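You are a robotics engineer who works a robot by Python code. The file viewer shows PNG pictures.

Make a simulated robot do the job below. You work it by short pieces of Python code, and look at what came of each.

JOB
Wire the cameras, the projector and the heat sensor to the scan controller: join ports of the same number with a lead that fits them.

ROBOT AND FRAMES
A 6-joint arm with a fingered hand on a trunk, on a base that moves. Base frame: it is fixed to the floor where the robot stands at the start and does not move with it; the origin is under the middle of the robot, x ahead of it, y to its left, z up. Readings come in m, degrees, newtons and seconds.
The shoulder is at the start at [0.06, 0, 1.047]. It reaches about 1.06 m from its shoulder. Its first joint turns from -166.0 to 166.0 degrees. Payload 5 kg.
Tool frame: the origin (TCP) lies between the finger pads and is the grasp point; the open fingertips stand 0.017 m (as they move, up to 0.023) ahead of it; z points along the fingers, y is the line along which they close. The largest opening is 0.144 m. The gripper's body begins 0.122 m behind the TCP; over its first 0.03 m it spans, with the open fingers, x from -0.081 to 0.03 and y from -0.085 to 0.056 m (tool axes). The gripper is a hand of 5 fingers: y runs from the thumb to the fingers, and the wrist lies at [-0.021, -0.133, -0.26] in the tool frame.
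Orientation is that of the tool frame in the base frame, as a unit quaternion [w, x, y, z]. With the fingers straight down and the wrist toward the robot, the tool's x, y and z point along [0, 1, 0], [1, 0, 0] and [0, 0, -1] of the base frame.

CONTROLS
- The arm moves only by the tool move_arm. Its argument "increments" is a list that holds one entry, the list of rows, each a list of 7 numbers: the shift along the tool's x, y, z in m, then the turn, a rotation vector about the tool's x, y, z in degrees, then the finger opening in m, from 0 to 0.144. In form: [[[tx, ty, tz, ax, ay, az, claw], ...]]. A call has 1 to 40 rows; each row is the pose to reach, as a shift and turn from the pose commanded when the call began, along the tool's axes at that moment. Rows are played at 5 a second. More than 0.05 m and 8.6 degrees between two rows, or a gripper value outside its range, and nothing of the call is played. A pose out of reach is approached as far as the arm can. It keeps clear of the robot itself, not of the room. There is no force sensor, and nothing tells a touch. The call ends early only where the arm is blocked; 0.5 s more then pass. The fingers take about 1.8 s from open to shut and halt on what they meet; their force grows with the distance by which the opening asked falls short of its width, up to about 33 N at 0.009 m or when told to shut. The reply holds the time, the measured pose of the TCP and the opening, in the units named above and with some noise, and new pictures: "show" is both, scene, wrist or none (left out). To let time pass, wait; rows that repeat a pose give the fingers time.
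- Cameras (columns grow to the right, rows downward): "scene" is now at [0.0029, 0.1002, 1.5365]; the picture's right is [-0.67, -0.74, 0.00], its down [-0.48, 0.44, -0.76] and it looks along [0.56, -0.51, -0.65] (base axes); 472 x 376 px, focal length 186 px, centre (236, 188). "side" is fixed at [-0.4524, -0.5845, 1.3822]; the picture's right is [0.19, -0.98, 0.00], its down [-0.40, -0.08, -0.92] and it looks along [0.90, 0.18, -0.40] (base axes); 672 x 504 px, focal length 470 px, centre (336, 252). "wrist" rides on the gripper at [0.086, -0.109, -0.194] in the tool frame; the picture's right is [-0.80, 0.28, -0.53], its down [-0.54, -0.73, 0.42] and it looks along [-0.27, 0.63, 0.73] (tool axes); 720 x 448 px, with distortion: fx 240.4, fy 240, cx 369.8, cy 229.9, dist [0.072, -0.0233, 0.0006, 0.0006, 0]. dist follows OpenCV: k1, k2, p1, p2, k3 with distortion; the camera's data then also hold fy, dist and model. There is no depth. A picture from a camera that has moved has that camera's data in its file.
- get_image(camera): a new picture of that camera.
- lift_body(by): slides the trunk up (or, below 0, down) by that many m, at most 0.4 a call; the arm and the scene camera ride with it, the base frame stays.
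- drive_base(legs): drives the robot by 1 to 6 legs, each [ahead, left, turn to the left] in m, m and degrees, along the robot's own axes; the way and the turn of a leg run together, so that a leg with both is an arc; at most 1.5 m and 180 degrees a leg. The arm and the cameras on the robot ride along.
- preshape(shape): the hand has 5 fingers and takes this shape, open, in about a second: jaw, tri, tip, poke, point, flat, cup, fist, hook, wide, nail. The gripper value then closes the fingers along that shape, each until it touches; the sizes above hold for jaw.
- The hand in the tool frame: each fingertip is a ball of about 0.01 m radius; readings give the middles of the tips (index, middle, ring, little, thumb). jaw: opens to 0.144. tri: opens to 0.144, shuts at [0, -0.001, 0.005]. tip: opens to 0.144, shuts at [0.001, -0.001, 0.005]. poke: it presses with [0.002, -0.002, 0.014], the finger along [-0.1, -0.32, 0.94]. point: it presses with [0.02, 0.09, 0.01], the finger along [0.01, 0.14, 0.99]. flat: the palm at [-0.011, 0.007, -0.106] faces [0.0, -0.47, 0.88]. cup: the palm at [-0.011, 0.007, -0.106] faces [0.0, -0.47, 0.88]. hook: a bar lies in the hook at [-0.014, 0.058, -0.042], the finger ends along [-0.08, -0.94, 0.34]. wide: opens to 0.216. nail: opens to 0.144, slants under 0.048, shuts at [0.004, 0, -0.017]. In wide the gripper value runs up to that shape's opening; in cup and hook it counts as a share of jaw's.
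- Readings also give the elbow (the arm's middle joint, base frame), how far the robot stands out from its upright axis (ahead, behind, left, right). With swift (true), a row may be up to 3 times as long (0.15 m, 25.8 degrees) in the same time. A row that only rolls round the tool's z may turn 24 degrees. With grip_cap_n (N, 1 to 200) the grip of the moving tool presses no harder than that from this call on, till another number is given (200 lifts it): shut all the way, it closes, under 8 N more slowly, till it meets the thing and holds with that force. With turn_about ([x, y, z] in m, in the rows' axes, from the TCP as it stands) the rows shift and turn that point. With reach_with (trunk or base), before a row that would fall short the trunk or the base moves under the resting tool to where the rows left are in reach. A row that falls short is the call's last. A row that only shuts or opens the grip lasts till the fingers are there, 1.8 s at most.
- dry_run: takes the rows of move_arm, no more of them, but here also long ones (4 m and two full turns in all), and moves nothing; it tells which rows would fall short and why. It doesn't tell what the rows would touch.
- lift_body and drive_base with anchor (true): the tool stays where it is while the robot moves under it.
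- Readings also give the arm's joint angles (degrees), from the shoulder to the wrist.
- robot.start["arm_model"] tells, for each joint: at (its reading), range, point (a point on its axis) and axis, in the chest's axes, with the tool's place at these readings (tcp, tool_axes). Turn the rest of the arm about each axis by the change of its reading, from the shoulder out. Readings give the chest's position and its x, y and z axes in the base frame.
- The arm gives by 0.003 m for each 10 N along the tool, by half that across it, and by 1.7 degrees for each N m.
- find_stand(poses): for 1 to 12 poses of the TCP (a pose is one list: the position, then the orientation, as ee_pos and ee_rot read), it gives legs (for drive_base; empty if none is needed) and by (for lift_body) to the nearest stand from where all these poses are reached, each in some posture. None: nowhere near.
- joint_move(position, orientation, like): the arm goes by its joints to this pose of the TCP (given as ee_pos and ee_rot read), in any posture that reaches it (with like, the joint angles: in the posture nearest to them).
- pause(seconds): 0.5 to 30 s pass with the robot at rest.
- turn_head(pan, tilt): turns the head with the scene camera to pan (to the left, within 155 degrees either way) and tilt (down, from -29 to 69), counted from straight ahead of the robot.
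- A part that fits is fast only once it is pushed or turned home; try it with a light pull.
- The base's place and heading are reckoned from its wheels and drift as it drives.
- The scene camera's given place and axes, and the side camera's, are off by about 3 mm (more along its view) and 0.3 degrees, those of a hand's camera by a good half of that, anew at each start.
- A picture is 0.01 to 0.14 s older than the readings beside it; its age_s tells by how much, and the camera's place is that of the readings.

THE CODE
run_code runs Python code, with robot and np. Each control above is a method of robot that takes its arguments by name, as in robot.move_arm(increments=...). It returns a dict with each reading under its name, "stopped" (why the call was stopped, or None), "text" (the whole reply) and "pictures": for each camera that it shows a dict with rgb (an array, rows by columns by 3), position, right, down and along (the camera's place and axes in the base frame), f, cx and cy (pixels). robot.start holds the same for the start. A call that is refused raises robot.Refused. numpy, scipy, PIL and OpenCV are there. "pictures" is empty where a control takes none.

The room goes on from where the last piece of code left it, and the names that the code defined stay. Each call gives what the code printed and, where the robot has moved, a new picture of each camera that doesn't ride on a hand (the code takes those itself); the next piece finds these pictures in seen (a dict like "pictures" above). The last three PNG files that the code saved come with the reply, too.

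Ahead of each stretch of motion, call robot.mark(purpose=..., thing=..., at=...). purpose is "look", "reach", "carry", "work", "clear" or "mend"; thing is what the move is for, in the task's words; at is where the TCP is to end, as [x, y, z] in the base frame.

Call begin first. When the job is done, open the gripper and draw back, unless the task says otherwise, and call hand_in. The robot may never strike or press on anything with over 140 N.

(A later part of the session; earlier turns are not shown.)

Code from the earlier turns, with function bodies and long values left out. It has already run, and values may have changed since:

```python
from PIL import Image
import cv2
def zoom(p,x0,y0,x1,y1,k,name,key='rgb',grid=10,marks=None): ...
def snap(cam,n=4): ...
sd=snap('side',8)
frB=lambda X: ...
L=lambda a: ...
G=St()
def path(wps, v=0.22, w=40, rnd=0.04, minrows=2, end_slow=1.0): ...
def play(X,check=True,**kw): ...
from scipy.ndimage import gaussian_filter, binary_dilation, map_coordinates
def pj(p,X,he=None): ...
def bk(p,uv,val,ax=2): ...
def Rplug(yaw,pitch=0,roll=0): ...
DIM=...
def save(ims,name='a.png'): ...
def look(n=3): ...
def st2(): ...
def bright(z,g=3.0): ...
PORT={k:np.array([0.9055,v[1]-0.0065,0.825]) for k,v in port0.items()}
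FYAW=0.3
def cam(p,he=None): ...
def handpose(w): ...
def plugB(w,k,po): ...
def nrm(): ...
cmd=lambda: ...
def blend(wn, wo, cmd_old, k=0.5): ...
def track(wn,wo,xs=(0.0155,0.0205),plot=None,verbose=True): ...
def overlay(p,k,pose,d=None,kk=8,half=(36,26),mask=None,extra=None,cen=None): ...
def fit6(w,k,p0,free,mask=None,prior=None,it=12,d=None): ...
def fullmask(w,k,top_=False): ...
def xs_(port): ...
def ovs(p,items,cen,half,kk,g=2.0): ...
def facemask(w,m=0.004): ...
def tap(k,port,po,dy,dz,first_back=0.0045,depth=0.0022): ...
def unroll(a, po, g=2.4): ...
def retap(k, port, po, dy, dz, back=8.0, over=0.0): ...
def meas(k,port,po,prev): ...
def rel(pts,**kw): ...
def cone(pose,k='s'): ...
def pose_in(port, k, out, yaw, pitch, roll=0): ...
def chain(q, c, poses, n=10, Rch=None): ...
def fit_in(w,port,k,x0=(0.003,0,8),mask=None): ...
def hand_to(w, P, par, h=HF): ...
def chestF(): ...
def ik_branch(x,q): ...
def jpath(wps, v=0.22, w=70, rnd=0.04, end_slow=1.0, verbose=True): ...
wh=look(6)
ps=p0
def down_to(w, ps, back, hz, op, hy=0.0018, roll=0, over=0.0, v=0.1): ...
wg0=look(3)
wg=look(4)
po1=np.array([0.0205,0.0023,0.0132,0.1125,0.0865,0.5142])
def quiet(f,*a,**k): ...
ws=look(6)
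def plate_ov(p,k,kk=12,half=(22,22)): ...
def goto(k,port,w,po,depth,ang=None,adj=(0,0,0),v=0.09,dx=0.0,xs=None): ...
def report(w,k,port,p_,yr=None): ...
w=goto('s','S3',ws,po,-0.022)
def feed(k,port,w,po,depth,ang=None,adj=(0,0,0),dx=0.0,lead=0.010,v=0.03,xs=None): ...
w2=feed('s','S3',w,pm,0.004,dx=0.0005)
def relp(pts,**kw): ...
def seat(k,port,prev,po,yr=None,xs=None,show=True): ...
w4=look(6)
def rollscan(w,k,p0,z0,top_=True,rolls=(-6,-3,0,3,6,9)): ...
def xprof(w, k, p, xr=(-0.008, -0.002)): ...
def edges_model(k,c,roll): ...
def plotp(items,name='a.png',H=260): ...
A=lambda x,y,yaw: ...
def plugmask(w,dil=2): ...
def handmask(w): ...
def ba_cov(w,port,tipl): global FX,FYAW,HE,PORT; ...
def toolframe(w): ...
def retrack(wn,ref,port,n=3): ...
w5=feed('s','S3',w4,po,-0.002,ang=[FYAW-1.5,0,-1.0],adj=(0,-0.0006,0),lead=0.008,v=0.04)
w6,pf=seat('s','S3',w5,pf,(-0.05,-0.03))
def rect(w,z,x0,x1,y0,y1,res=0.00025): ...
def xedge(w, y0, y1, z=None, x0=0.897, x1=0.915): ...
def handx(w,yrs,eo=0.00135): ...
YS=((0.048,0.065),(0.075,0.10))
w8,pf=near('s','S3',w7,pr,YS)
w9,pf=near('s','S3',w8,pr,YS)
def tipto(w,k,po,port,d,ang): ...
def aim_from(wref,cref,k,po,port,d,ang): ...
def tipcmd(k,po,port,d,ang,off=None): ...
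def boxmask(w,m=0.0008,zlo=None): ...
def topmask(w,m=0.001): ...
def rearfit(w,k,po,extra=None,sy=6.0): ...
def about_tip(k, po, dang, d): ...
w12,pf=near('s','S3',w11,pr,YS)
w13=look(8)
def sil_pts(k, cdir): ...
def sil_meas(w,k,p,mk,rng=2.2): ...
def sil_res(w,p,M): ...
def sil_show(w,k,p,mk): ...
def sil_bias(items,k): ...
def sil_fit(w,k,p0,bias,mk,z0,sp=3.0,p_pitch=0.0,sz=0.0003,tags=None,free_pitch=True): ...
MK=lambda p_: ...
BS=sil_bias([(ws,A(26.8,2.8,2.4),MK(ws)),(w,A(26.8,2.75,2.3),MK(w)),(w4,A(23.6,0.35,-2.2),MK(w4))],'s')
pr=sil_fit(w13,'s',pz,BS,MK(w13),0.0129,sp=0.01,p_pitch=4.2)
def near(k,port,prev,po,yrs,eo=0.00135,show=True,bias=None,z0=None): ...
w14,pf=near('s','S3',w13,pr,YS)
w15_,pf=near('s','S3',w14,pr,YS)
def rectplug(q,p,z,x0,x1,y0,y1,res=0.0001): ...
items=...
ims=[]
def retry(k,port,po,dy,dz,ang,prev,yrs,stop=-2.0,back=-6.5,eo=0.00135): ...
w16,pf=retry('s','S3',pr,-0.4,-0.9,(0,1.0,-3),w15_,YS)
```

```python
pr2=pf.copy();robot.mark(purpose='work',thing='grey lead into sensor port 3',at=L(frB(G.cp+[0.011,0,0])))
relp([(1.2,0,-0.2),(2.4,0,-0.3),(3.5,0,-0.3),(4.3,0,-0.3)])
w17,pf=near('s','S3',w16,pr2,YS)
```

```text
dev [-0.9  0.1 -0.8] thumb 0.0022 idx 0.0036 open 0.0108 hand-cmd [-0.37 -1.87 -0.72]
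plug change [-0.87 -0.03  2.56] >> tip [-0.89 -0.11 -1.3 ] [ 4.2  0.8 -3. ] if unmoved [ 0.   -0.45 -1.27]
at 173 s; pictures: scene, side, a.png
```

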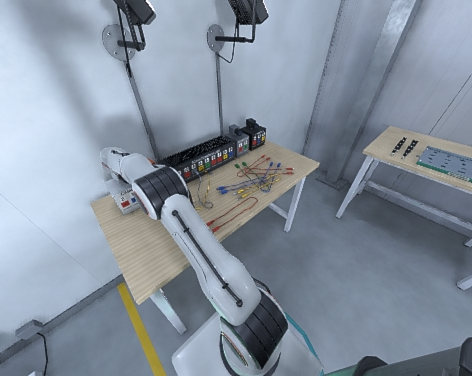

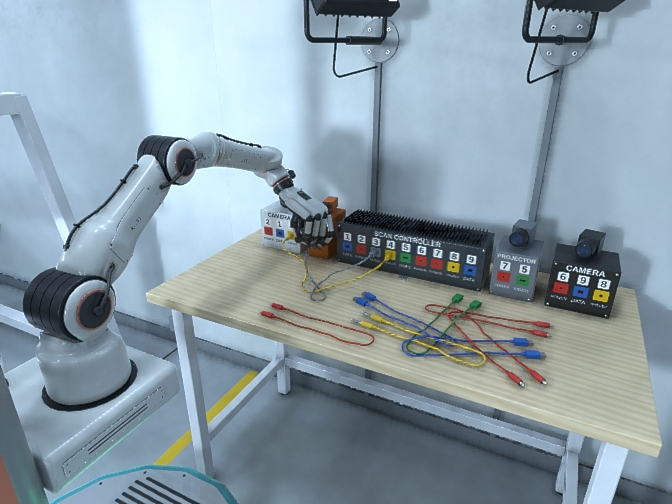

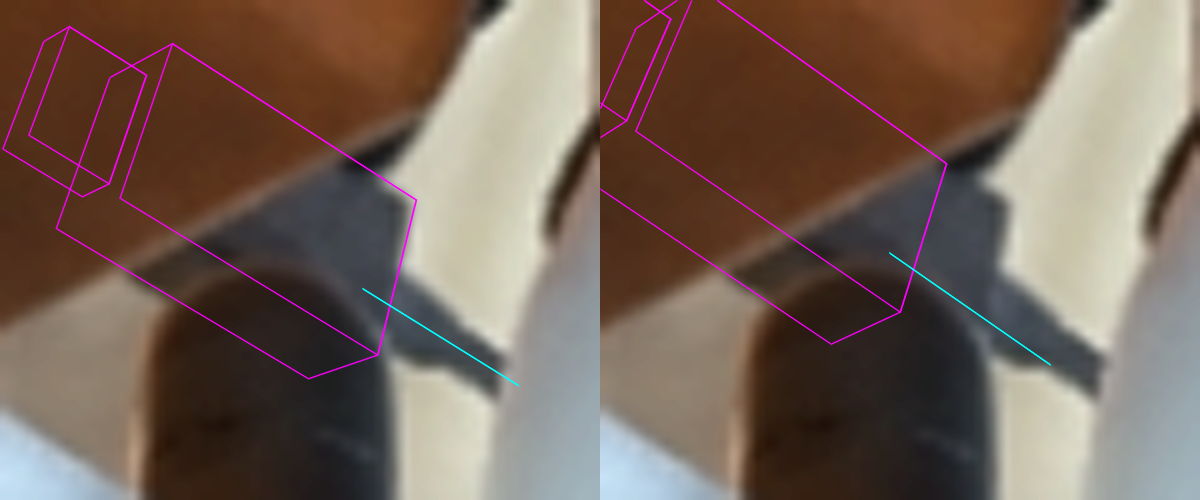

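```python
def latprof(p,port,xr,hw=0.014):
    Rf=Rplug(FYAW);c=(cam(p)[0]-PORT[port])@Rf;u=np.array([0,c[1],c[2]]);u/=np.linalg.norm(u);s=np.array([0,u[2],-u[1]]);ys=np.arange(-hw,hw+1e-6,0.0001)
    P=np.stack([np.array([x_,0,0])+ys[:,None]*s for x_ in np.linspace(*xr,9)],1)@Rf.T+PORT[port];uv=pj(p,P).astype(np.float32)
    return ys,cv2.remap(p['rgb'].astype(np.float32),uv[...,0],uv[...,1],cv2.INTER_CUBIC).mean(1)
def centre(p,port,k,xr):
    ys,im=latprof(p,port,xr);Y=im@[.299,.587,.114]+5
    v={'y':-(im[:,2]-Y)/Y,'s':(im[:,2]-im[:,0])/Y,'r':(im[:,0]-Y)/Y,'b':(im[:,2]-Y)/Y,'g':(im[:,1]-Y)/Y}[k]
    g=gaussian_filter(v,3,order=1,mode='nearest');out=[]
    for sg in (1,-1):
        gi=np.maximum(sg*g,0)*(sg*ys<0);gi=np.maximum(gi-0.5*gi.max(),0);out.append((ys@gi)/gi.sum())
    return round(np.mean(out)*1000,2),round((out[1]-out[0])*1000,1)
for p_ in (ws,w,w4,w13,w2,w5,w14,w16):
    print(p_['i'],'L4 body',centre(p_,'L4','y',(-0.028,-0.024)),'L4 cone',centre(p_,'L4','y',(-0.040,-0.035)),'C3 cone',centre(p_,'C3','s',(-0.040,-0.035)),'C4 cone',centre(p_,'C4','y',(-0.040,-0.035)))
ims=[]
for p_ in (ws,w13,w16):
    ims.append(np.vstack([overlay(p_,'y',np.r_[PORT['L4'],FYAW,0,0],kk=7,half=(36,26),cen=pj(p_,PORT['L4']-0.03*nrm()),extra=cone(np.r_[PORT['L4'],FYAW,0,0],'y')),overlay(p_,'s',np.r_[PORT['C3'],FYAW,0,0],kk=14,half=(18,13),cen=pj(p_,PORT['C3']-0.03*nrm()),extra=cone(np.r_[PORT['C3'],FYAW,0,0]))]))
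save(ims,'a.png')
```

```text
88 L4 body (np.float64(0.02), np.float64(12.7)) L4 cone (np.float64(-0.02), np.float64(6.4)) C3 cone (np.float64(-0.53), np.float64(5.5)) C4 cone (np.float64(0.49), np.float64(5.5))
89 L4 body (np.float64(-0.0), np.float64(12.3)) L4 cone (np.float64(-0.01), np.float64(6.2)) C3 cone (np.float64(-0.44), np.float64(4.9)) C4 cone (np.float64(0.65), np.float64(5.3))
92 L4 body (np.float64(0.23), np.float64(12.3)) L4 cone (np.float64(0.21), np.float64(6.4)) C3 cone (np.float64(0.23), np.float64(5.0)) C4 cone (np.float64(0.81), np.float64(5.4))
102 L4 body (np.float64(-0.09), np.float64(12.4)) L4 cone (np.float64(-0.1), np.float64(6.6)) C3 cone (np.float64(0.33), np.float64(5.4)) C4 cone (np.float64(0.49), np.float64(5.9))
90 L4 body (np.float64(-0.94), np.float64(5.2)) L4 cone (np.float64(-0.04), np.float64(6.2)) C3 cone (np.float64(-0.11), np.float64(5.2)) C4 cone (np.float64(0.83), np.float64(5.1))
93 L4 body (np.float64(0.72), np.float64(9.5)) L4 cone (np.float64(-0.15), np.float64(6.4)) C3 cone (np.float64(-0.04), np.float64(5.0)) C4 cone (np.float64(0.65), np.float64(5.2))
103 L4 body (np.float64(2.67), np.float64(20.9)) L4 cone (np.float64(-0.37), np.float64(6.0)) C3 cone (np.float64(0.33), np.float64(5.1)) C4 cone (np.float64(0.23), np.float64(5.6))
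105 L4 body (np.float64(2.11), np.float64(12.2)) L4 cone (np.float64(-0.03), np.float64(1.8)) C3 cone (np.float64(0.22), np.float64(5.6)) C4 cone (np.float64(-0.96), np.float64(4.7))
at 173 s; pictures: a.png
```

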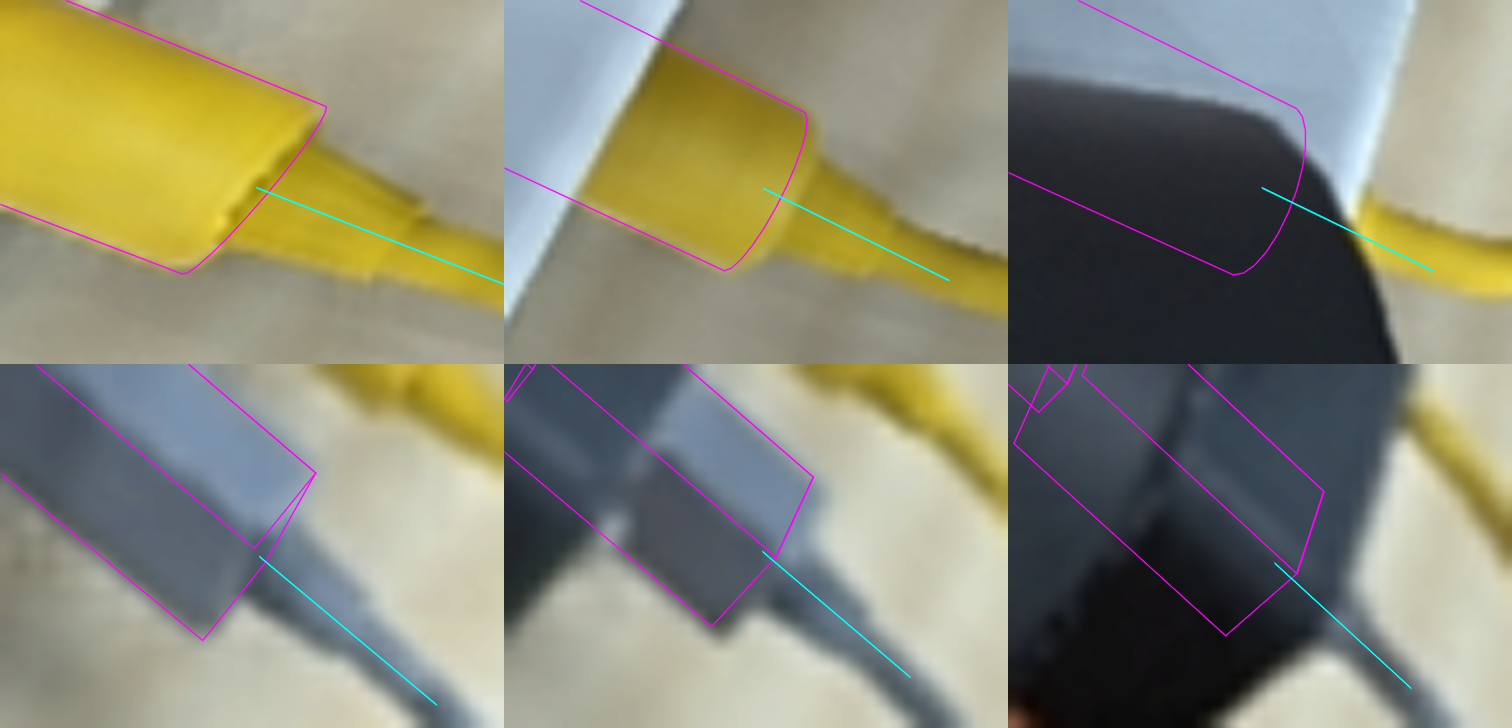

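```python
p86,_,_=fit6(toolframe(wg0),'s',A(27,2,0),[0,1,3],fullmask(wg0,'s'));print(p86)
p36,_,_=fit6(toolframe(G.pics[36]),'s',A(22.8,3.4,4),[0,1,3],fullmask(G.pics[36],'s'));print(p36)
items=[('open',wg0,p86),('shut5',wg,A(26.88,2.54,2.0)),('ws',ws,A(26.8,2.8,2.4)),('w',w,A(26.8,2.75,2.3)),('w4',w4,A(23.6,0.35,-2.2)),('w13',w13,pr),('36',G.pics[36],p36),('39',G.pics[39],A(22.2,3.83,6.4)),('58',G.pics[58],A(20.5,2.26,0.2))]
ims=[]
for nm,w_,p in items:
    xs,ys,im=rectplug(toolframe(w_),p,0.0052,-0.016,0.012,-0.012,0.017,0.00006);Y=im@[.299,.587,.114];md=np.median(Y[120:280,40:200])
    z=np.ascontiguousarray(np.clip((im/md-0.45)*230,0,255).astype(np.uint8))
    for yv in (-0.0082,0.0082): r_=int((yv+0.012)/0.00006);cv2.line(z,(0,r_),(30,r_),(255,0,255),1);cv2.line(z,(235,r_),(250,r_),(255,0,255),1)
    cv2.putText(z,nm,(5,15),0,0.6,(255,0,0),1);ims.append(z)
Image.fromarray(np.vstack([np.hstack(ims[i:i+3]) for i in (0,3,6)])).save('a.png')
```

```text
[ 0.0274  0.0021  0.0129 -0.594   0.      0.    ]
[0.0227 0.0033 0.0129 4.0538 0.     0.    ]
at 173 s; pictures: a.png
```

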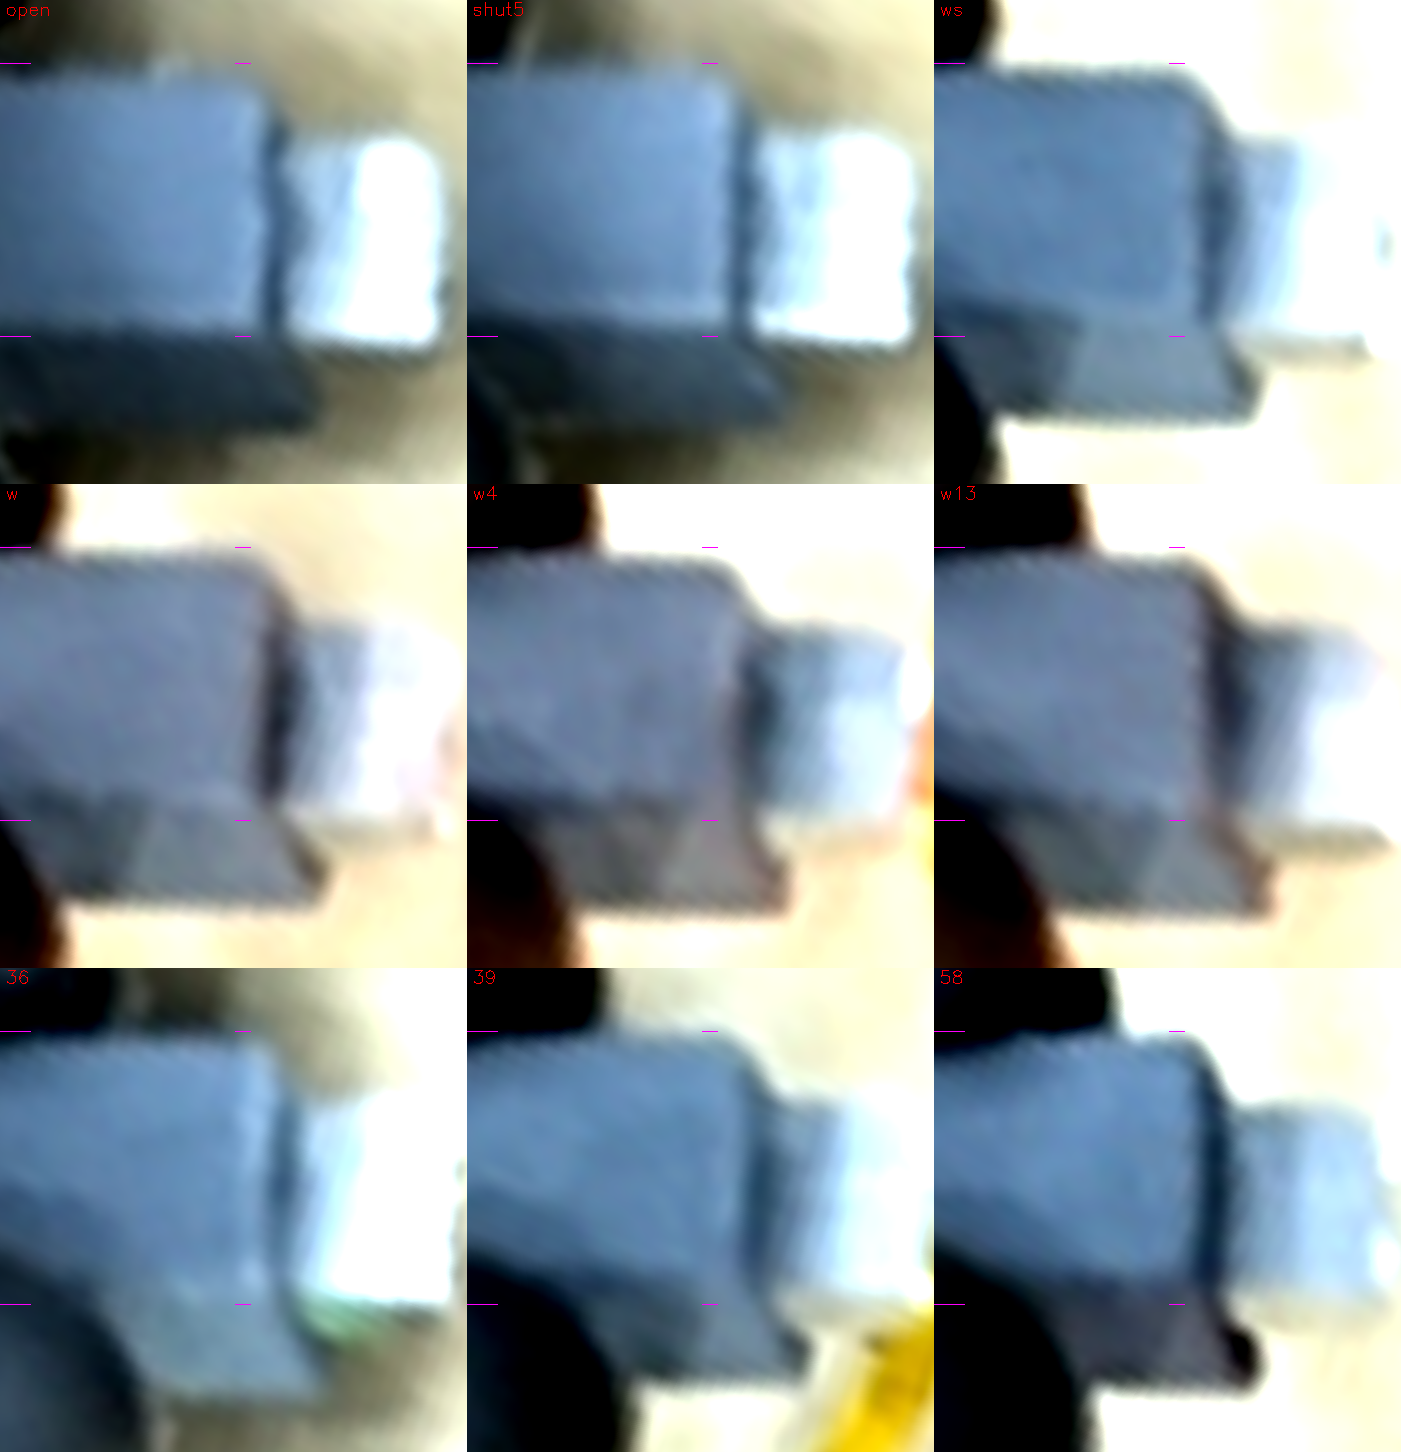

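```python
OFF=np.array([0.0017,-0.0014,-0.0004])
w18,pf=retry('s','S3',pr2,0.15,0.1,(0,1.0,-2.5),w17,YS)
```

```text
dev [1.6 0.7 0.5] thumb 0.0025 idx 0.0036 open 0.0108 hand-cmd [ 1.67 -1.12 -0.63]
plug change [-0.1   0.51  1.21] >> tip [-2.08  1.24 -0.33] [ 1.6  0.7 -2.8] if unmoved [-1.97  0.55 -0.3 ]
at 174 s; pictures: scene, side, a.png
```

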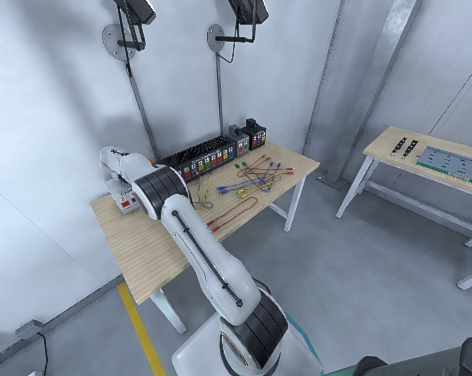

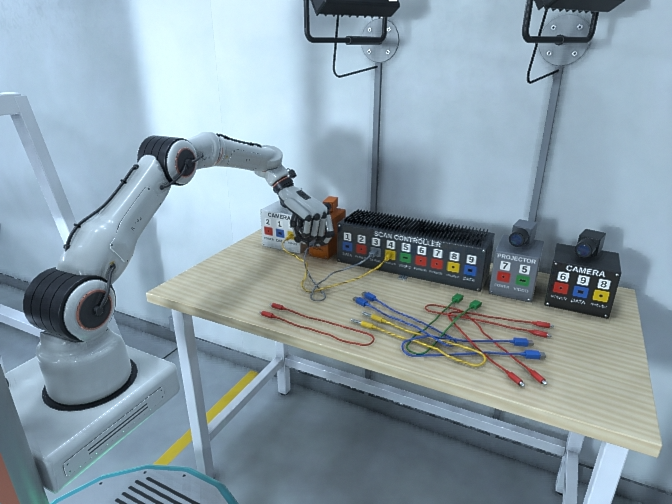

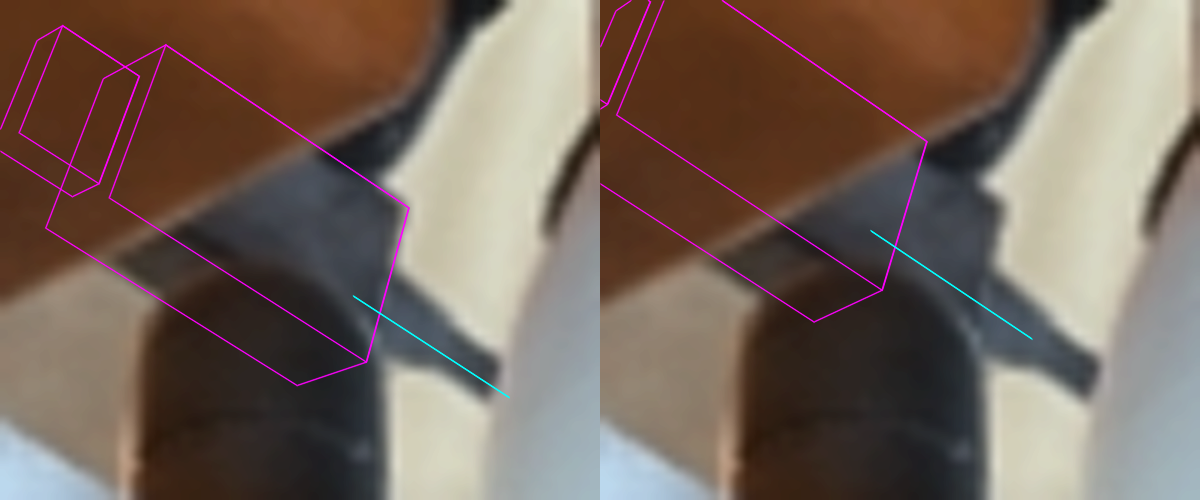

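```python
def arcfit(w,c0,r0,angs):
    Y=np.sqrt(w['rgb'].astype(np.float32).max(2)+4);c=np.array(c0,float)
    for it in range(4):
        rr=np.arange(-2.5,2.51,0.1)+r0;P=c+rr[None,:,None]*np.stack([np.cos(angs),np.sin(angs)],1)[:,None,:]
        pr_=cv2.remap(Y,P[...,0].astype(np.float32),P[...,1].astype(np.float32),cv2.INTER_CUBIC);g=np.maximum(gaussian_filter(pr_,(0,3),order=(0,1),mode='nearest'),0)
        gm=g.max(1,keepdims=True);ww=np.maximum(g-0.5*gm,0);r=(ww@rr)/(ww.sum(1)+1e-9)
        return r-r0,gm[:,0]
for p_ in (w13,w14,w16,w18,w15_,w17):
    a=arcfit(p_,(366.2,289.1),11.7,np.radians([165,175,185,195,205,215]))[0];b=arcfit(p_,(366.2,289.1),11.7,np.radians([5,15,25]))[0];c=arcfit(p_,(376.4,258.35),9.8,np.radians([15,25,35,45]))[0]
    print(p_['i'],'thumb front',a.round(2),'thumb back',b.round(2),'index back',c.round(2))
```

```text
102 thumb front [ 0.21  0.15 -0.11 -0.13 -0.12 -0.03] thumb back [1.39 1.75 2.11] index back [-0.44 -0.79 -0.68 -0.33]
103 thumb front [ 0.18 -0.38 -0.29 -0.37 -0.58 -0.06] thumb back [1.45 1.79 2.09] index back [-0.45 -0.78 -0.72 -0.32]
105 thumb front [-0.63 -1.12 -1.07 -0.88 -0.85 -0.79] thumb back [1.68 1.91 2.12] index back [-0.45 -0.85 -0.69 -0.34]
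107 thumb front [-0.76 -1.06 -1.08 -0.97 -0.91 -0.82] thumb back [1.78 1.92 1.1 ] index back [-0.46 -0.87 -0.77 -0.38]
104 thumb front [-1.46 -1.6  -1.68 -1.77 -1.52 -1.37] thumb back [2.06 2.01 0.92] index back [-0.54 -0.84 -0.7  -0.47]
106 thumb front [-1.64 -1.71 -1.79 -1.83 -1.63 -1.42] thumb back [2.06 1.93 1.06] index back [-0.17 -0.62 -0.26 -0.19]
at 174 s; pictures: none, as the robot has not moved
```

```python
pr3=sil_fit(w18,'s',pf,BS,MK(w18),0.0129,sp=0.01,p_pitch=2.6);t,a=plugB(w18,'s',pr3);print((t-PORT['S3'])*1000,a)
d=(PORT['S3']-t)*1000+[0,0.15,0.05]
relp([(0.3,d[1]*0.8,d[2]*0.7),(0.7,d[1]*1.2,d[2]*1.1)])
w19,pf=near('s','S3',w18,pr3,YS,show=False)
```

```text
sil [22.42  1.6  13.74] [1.32 2.6 ] tip [31.22  1.8  14.14] n 5 sig [0.34 1.59 3.31 0.01] rms 0.42
[-2.0499  1.4724 -1.1072] [ 1.7291 -0.9487 -2.8046]
dev [1.6 0.8 0.8] thumb 0.0025 idx 0.0036 open 0.0108 hand-cmd [ 1.19 -0.68  0.02]
plug change [ 0.04 -0.21 -0.37] >> tip [-1.8   0.05  0.91] [ 1.4 -0.8 -2.8] if unmoved [-1.85  0.31  0.9 ]
at 175 s; pictures: scene, side
```

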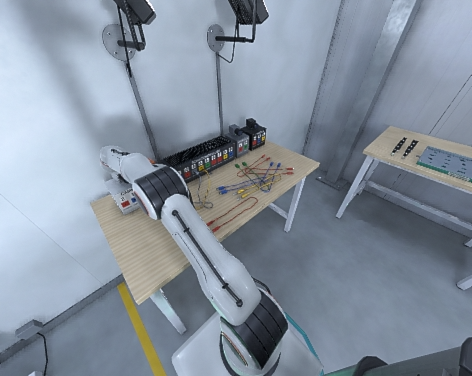

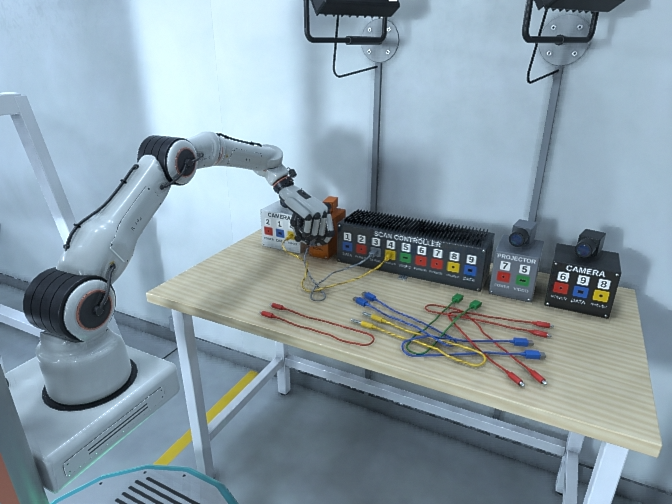

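```python
_sp0=sil_pts
def sil_pts(k,cdir):
    P=_sp0(k,cdir);d=DIM[k];u=np.array([0,cdir[1],cdir[2]]);u/=np.linalg.norm(u);s=np.array([0,u[2],-u[1]])
    for sg in (1,-1):
        for a in np.linspace(0.003,0.011,7):
            r=0.0039-a*0.095;t=np.array([-1,0,0])-sg*s*0.095;P.append((np.array([-d[3]-a,0,0])+sg*s*r,t/np.linalg.norm(t),'cL' if sg>0 else 'cR'))
    return P
def sil_meas(w,k,p,mk,rng=2.2):
    q=toolframe(w);R=Rplug(*p[3:]);im=w['rgb'].astype(np.float32);Yl=im@np.array([.299,.587,.114],np.float32)+4;out=[]
    Y=np.sqrt(Yl);cen=pj(q,p[:3]-R[:,0]*0.012)
    for X,t,tag in sil_pts(k,R.T@(cam(q)[0]-p[:3])):
        a=pj(q,p[:3]+R@X);tt=pj(q,p[:3]+R@(X+t*0.001))-a;tt/=np.linalg.norm(tt);n=np.array([tt[1],-tt[0]])
        ref=pj(q,p[:3]+R@np.array([X[0],0,0])) if tag in('L','R','pL','pR','cL','cR') else cen
        if n@(a-ref)<0: n=-n
        s=np.arange(-rng-1,rng+1.01,0.1);P=(a+s[:,None,None]*n+np.array([-0.5,0,0.5])[None,:,None]*tt).astype(np.float32)
        if mk[int(round(a[1]+n[1])),int(round(a[0]+n[0]))] or mk[int(round(a[1])),int(round(a[0]))]: out.append(None);continue
        pr_=cv2.remap(Y,P[...,0],P[...,1],cv2.INTER_CUBIC).mean(1);g=gaussian_filter(pr_,3,order=1,mode='nearest');g[np.abs(s)>rng]=0;j=np.argmax(g)
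        if g[j]<0.08: out.append(None);continue
        ww=np.maximum(g-0.5*g[j],0)*(np.abs(s-s[j])<1.3);out.append((X,a+n*(ww@s)/ww.sum(),n,tag,g[j]))
    return out
def fingermask(w,grow=0.0):
    m=np.zeros((448,720),np.uint8);cv2.circle(m,(int(366.3*16),int(289.3*16)),int((12.6+grow)*16),1,-1,cv2.LINE_8,4);cv2.rectangle(m,(353,289),(379,330),1,-1)
    cv2.fillPoly(m,[np.array([[366,254],[372,266],[377,268],[382,265],[392,245],[375,235]])],1);cv2.fillPoly(m,[np.array([[388,305],[390,290],[393,278],[399,262],[420,262],[420,305]])],1);return m>0
MK=lambda p_:fingermask(p_)|boxmask(p_,0.0003)
def sil_draw(w,k,p,mk,kk=12):
    z=overlay(toolframe(w),k,p,kk=kk,half=(30,25),cen=(368,275),mask=mk)
    for m in sil_meas(w,k,p,mk):
        if m is not None: cv2.circle(z,tuple(((m[1]-[338,250]+.5)*kk).astype(int)),2,(0,255,255),-1)
    return z
BS=sil_bias([(w13,pr,MK(w13))],'s');ims=[]
for p_ in (w13,w14,w16,w18,w19):
    print(p_['i'],end=' ');pz=sil_fit(p_,'s',pr,BS,MK(p_),0.0129,sp=0.01,p_pitch=4.2)
    if p_ in (w13,w19): ims.append(sil_draw(p_,'s',pz,MK(p_)))
save(ims,'a.png')
```

```text
102 sil [22.87  0.39 14.29] [-1.45  4.2 ] tip [31.66  0.17 14.93] n 28 sig [0.05 0.04 0.1  0.01] rms 0.0
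103 sil [22.82  0.43 14.28] [-1.23  4.2 ] tip [31.61  0.24 14.93] n 19 sig [0.08 0.1  0.18 0.01] rms 0.52
Traceback (most recent call last):
  File "code176", line 33, in <module>
    if p_ in (w13,w19): ims.append(sil_draw(p_,'s',pz,MK(p_)))
       ^^^^^^^^^^^^^^^
ValueError: The truth value of an array with more than one element is ambiguous. Use a.any() or a.all()
at 175 s; pictures: none, as the robot has not moved
```

```python
ims=[]
for p_ in (w13,w14,w16,w18,w19):
    print(p_['i'],end=' ');pz=sil_fit(p_,'s',pr,BS,MK(p_),0.0129,sp=0.01,p_pitch=4.2);t,a=plugB(p_,'s',pz);print('    tip',((t-PORT['S3'])*1000).round(2))
    if p_['i'] in (w13['i'],w19['i']): ims.append(sil_draw(p_,'s',pz,MK(p_)))
save(ims,'a.png')
for pp in (2.6,1.0):
    pz=sil_fit(w19,'s',pr,BS,MK(w19),0.0129,sp=0.01,p_pitch=pp);t,a=plugB(w19,'s',pz);print('    tip',((t-PORT['S3'])*1000).round(2))
```

```text
102 sil [22.87  0.39 14.29] [-1.45  4.2 ] tip [31.66  0.17 14.93] n 28 sig [0.05 0.04 0.1  0.01] rms 0.0
    tip [-27.96   2.02   3.04]
103 sil [22.82  0.43 14.28] [-1.23  4.2 ] tip [31.61  0.24 14.93] n 19 sig [0.08 0.1  0.18 0.01] rms 0.52
    tip [-2.57  0.83  1.4 ]
105 sil [22.42  1.12 14.25] [0.73 4.2 ] tip [31.21  1.23 14.9 ] n 18 sig [0.09 0.12 0.22 0.01] rms 0.68
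    tip [-2.22  0.27 -0.54]
107 sil [22.38  1.23 14.25] [1.09 4.2 ] tip [31.16  1.4  14.9 ] n 18 sig [0.09 0.12 0.22 0.01] rms 0.71
    tip [-2.05  1.11 -0.33]
108 sil [22.34  1.47 14.25] [1.46 4.2 ] tip [31.12  1.69 14.89] n 16 sig [0.1  0.34 0.57 0.01] rms 0.72
    tip [-1.89  0.24  1.66]
sil [22.56  0.95 13.74] [0.12 2.6 ] tip [31.36  0.97 14.14] n 17 sig [0.09 0.17 0.3  0.01] rms 0.81
    tip [-1.69 -0.52  0.94]
sil [22.7   0.69 13.23] [-0.77  1.  ] tip [31.51  0.57 13.38] n 17 sig [0.09 0.18 0.3  0.01] rms 1.05
    tip [-1.59 -0.95  0.19]
at 175 s; pictures: a.png
```

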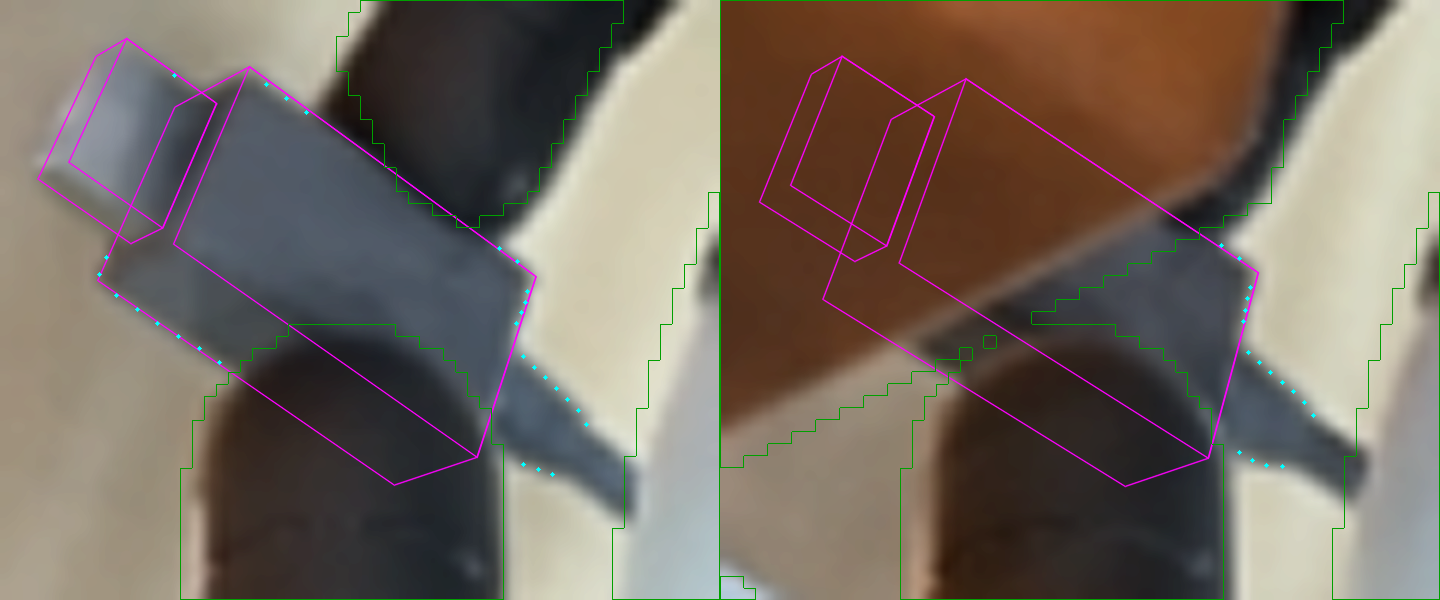

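```python
pr4=quiet(sil_fit,w19,'s',pr,BS,MK(w19),0.0129,sp=0.01,p_pitch=2.4)
relp([(0.3,0.7,-0.3),(0.6,1.1,-0.5)])
w20,pf=near('s','S3',w19,pr4,YS,show=False)
```

```text
dev [ 1.1  0.2 -0.4] thumb 0.0025 idx 0.0036 open 0.0108 hand-cmd [ 0.87 -0.95 -0.84]
plug change [0.01 0.04 0.06] >> tip [-1.38  0.38 -0.57] [ 0.5 -1.  -2.9] if unmoved [-1.39  0.33 -0.57]
at 176 s; pictures: scene, side
```

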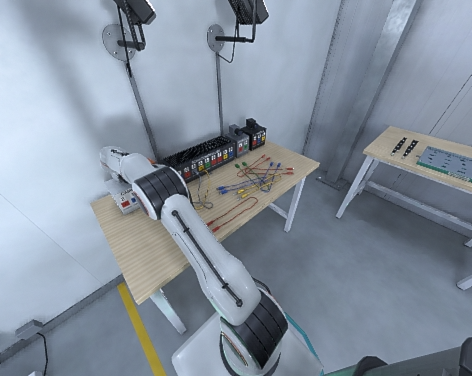

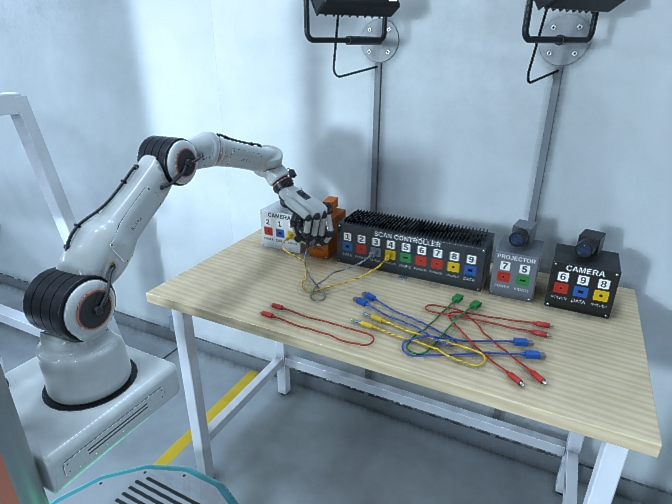

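```python
robot.mark(purpose='work',thing='grey lead into sensor port 3',at=L(frB(G.cp+[0.010,0,0])))
relp([(0.6,-0.3,0.4),(1.4,-0.4,0.5),(2.4,-0.4,0.5),(3.4,-0.4,0.5)])
w21,pf=near('s','S3',w20,pr4,YS)
```

```text
dev [-1.2 -0.4 -0.3] thumb 0.0023 idx 0.0036 open 0.0108 hand-cmd [-1.2  -1.61 -0.97]
plug change [-1.11  1.18  3.09] >> tip [-1.17  0.79 -0.29] [ 3.3 -1.2 -2.7] if unmoved [-0.04 -0.86 -0.23]
at 177 s; pictures: scene, side, a.png
```

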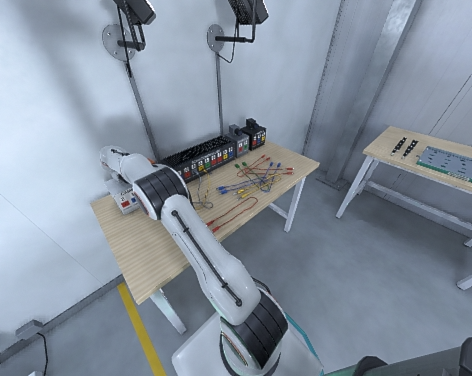

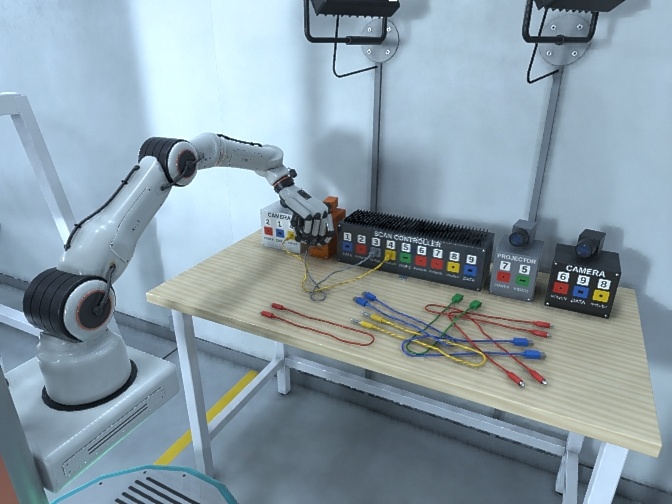

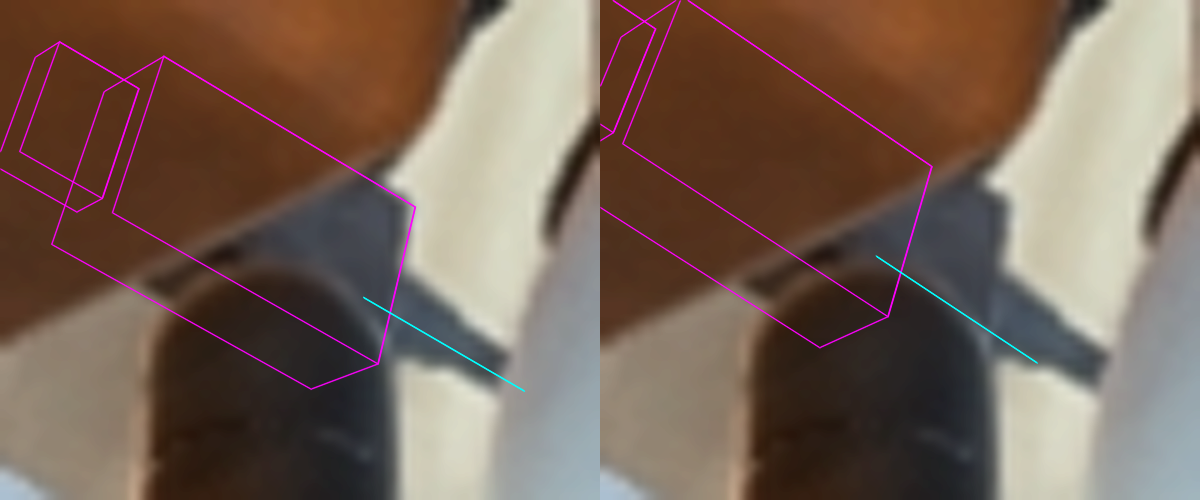

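```python
for p_ in (w2,w6,w8,w9,w12,w15_,w17,w21):
    print(p_['i'],[round((handpose(p_)[0][0]-xedge(p_,*yr)[0])*1000,2) for yr in ((-0.052,-0.04),(0.047,0.056),(0.056,0.065),(0.075,0.10))])
robot.mark(purpose='mend',thing='grey lead, sensor port 3',at=L(frB(G.cp+[-0.026,0,0])))
c_old=cmd();play(path([[*(G.cp+[-0.028,0,0]),G.cpar[0],G.cpar[1]+1,G.cpar[2]+1.3,0]],v=0.06))
w22=look(8);st2();blend(w22,w21,c_old,k=0.3);track(w22,ws,xs=xs_('S3'));track(w22,ws,xs=xs_('S3'))
BS0=sil_bias([(ws,A(26.8,2.8,2.4),MK(ws)),(w,A(26.8,2.75,2.3),MK(w)),(w4,A(23.6,0.35,-2.2),MK(w4))],'s')
for p_,p0 in ((ws,A(26.8,2.8,2.4)),(w,A(26.8,2.8,2.4)),(w4,A(23.6,0.35,-2.2)),(w13,pr),(w22,pr4)):
    print(p_['i'],end=' ');pz=sil_fit(p_,'s',p0,BS0,MK(p_),0.0129,sp=6)
print('first grey');p58=sil_fit(G.pics[58],'s',po1*[1,1,1,1,0,0],BS0,MK(G.pics[58]),0.0132,sp=6);p39=sil_fit(G.pics[39],'s',A(22.2,3.83,6.4),BS0,MK(G.pics[39]),0.0132,sp=6)
save([sil_draw(w22,'s',pz,MK(w22))],'a.png')
```

```text
90 [np.float64(-35.71), np.float64(-35.15), np.float64(-35.05), np.float64(-35.19)]
94 [np.float64(-33.45), np.float64(-33.02), np.float64(-32.86), np.float64(-33.27)]
96 [np.float64(-34.19), np.float64(-33.68), np.float64(-33.5), np.float64(-34.02)]
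97 [np.float64(-33.91), np.float64(-33.42), np.float64(-33.25), np.float64(-33.71)]
101 [np.float64(-32.74), np.float64(-32.33), np.float64(-32.15), np.float64(-32.55)]
104 [np.float64(-33.08), np.float64(-33.27), np.float64(-33.37), np.float64(-33.26)]
106 [np.float64(-33.12), np.float64(-33.08), np.float64(-33.01), np.float64(-33.45)]
110 [np.float64(-33.27), np.float64(-33.72), np.float64(-33.38), np.float64(-33.53)]
t 178.4 tcp [ 0.8511 -0.025   0.8092] [ 0.57 -2.2  -1.37] dev mm [ 3.6  0.4 -0.7] [0.36 0.22 0.05] open 0.0109 tips [  3.6  15.  -16.8   3.4 -16.3 -18. ]
cmd-vs-read mm [-3.23 -0.86 -1.11] [-0.24  0.34 -0.32]
track n 22 dy,dz mm [0.05 0.26] roll -0.036 last [ 0.02 -0.   -0.15] tip sig mm [0.26 0.21] rms deg 0.07 angles [20. 67.]
track n 22 dy,dz mm [ 0.01 -0.06] roll -0.018 last [ 0.01  0.   -0.1 ] tip sig mm [0.25 0.21] rms deg 0.07 angles [20. 67.]
88 sil [26.79  2.82 12.92] [2.46 0.05] tip [35.59  3.2  12.93] n 27 sig [0.05 0.13 0.34 0.56] rms 0.2
89 sil [26.82  2.68 12.82] [ 2.17 -0.2 ] tip [35.62  3.01 12.79] n 28 sig [0.05 0.16 0.4  0.7 ] rms 0.21
92 sil [23.62  0.33 12.82] [-2.37 -0.24] tip [32.42 -0.03 12.78] n 28 sig [0.06 0.19 0.55 0.91] rms 0.61
102 sil [22.88  0.31 14.16] [-1.71  3.83] tip [31.66  0.05 14.75] n 27 sig [0.08 0.15 0.47 0.73] rms 0.83
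111 sil [23.    0.16 13.93] [-2.22  3.09] tip [31.79 -0.18 14.4 ] n 27 sig [0.06 0.14 0.41 0.65] rms 0.67
first grey
sil [20.29  2.07 13.03] [-0.46 -0.61] tip [29.1   2.   12.93] n 25 sig [0.06 0.13 0.45 0.76] rms 0.81
sil [22.5   3.51 12.73] [ 4.33 -1.46] tip [31.28  4.18 12.5 ] n 13 sig [0.21 0.44 1.26 2.6 ] rms 0.55
at 178 s; pictures: scene, side, a.png
```

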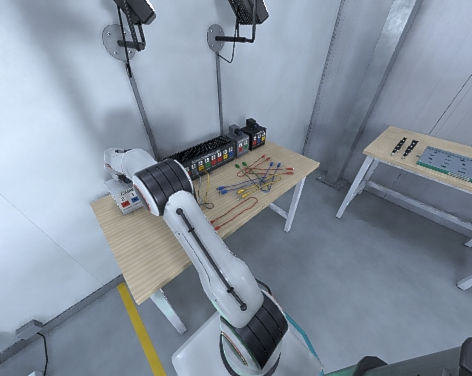

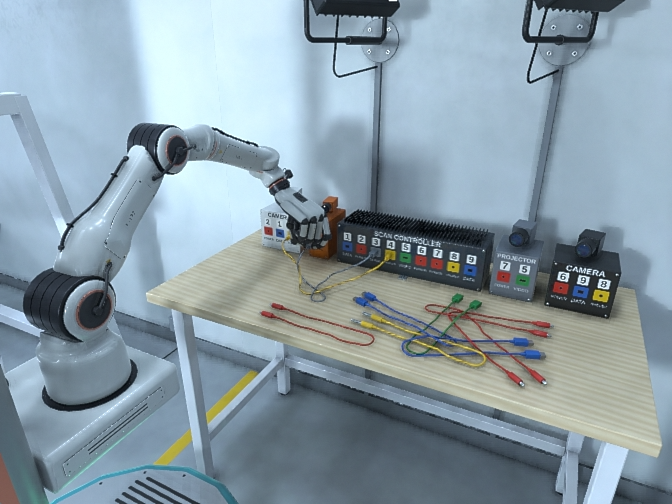

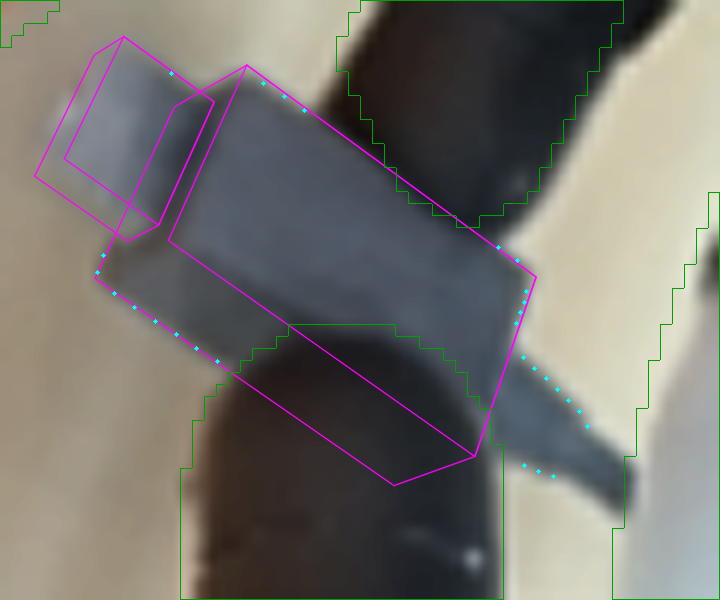

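```python
save([bright(zoom(w21,250,150,480,420,4,None,grid=20),1.5)],'a.png')
q=toolframe(w22)
for uv in ((345,330),(352,312),(352,342),(380,352)):
    print(uv,[(bk(q,np.array(uv,float),z)*1000).round(0).tolist() for z in (0.02,0.03,0.045,0.06)])
sb=snap('side',12);sb['corr']=sd['corr']
save([bright(zoom(sb,255,160,365,275,9,None,grid=0),1.3)],'b.png')
cb=snap('scene',12);save([bright(zoom(cb,100,130,200,230,9,None,grid=0),1.3)],'c.png')
```

```text
(345, 330) [[10.0, 55.0, 20.0], [15.0, 58.0, 30.0], [21.0, 63.0, 45.0], [28.0, 67.0, 60.0]]
(352, 312) [[10.0, 41.0, 20.0], [14.0, 45.0, 30.0], [21.0, 50.0, 45.0], [27.0, 56.0, 60.0]]
(352, 342) [[2.0, 60.0, 20.0], [7.0, 63.0, 30.0], [14.0, 67.0, 45.0], [21.0, 71.0, 60.0]]
(380, 352) [[-24.0, 57.0, 20.0], [-17.0, 60.0, 30.0], [-8.0, 65.0, 45.0], [1.0, 69.0, 60.0]]
at 178 s; pictures: a.png, b.png, c.png
```

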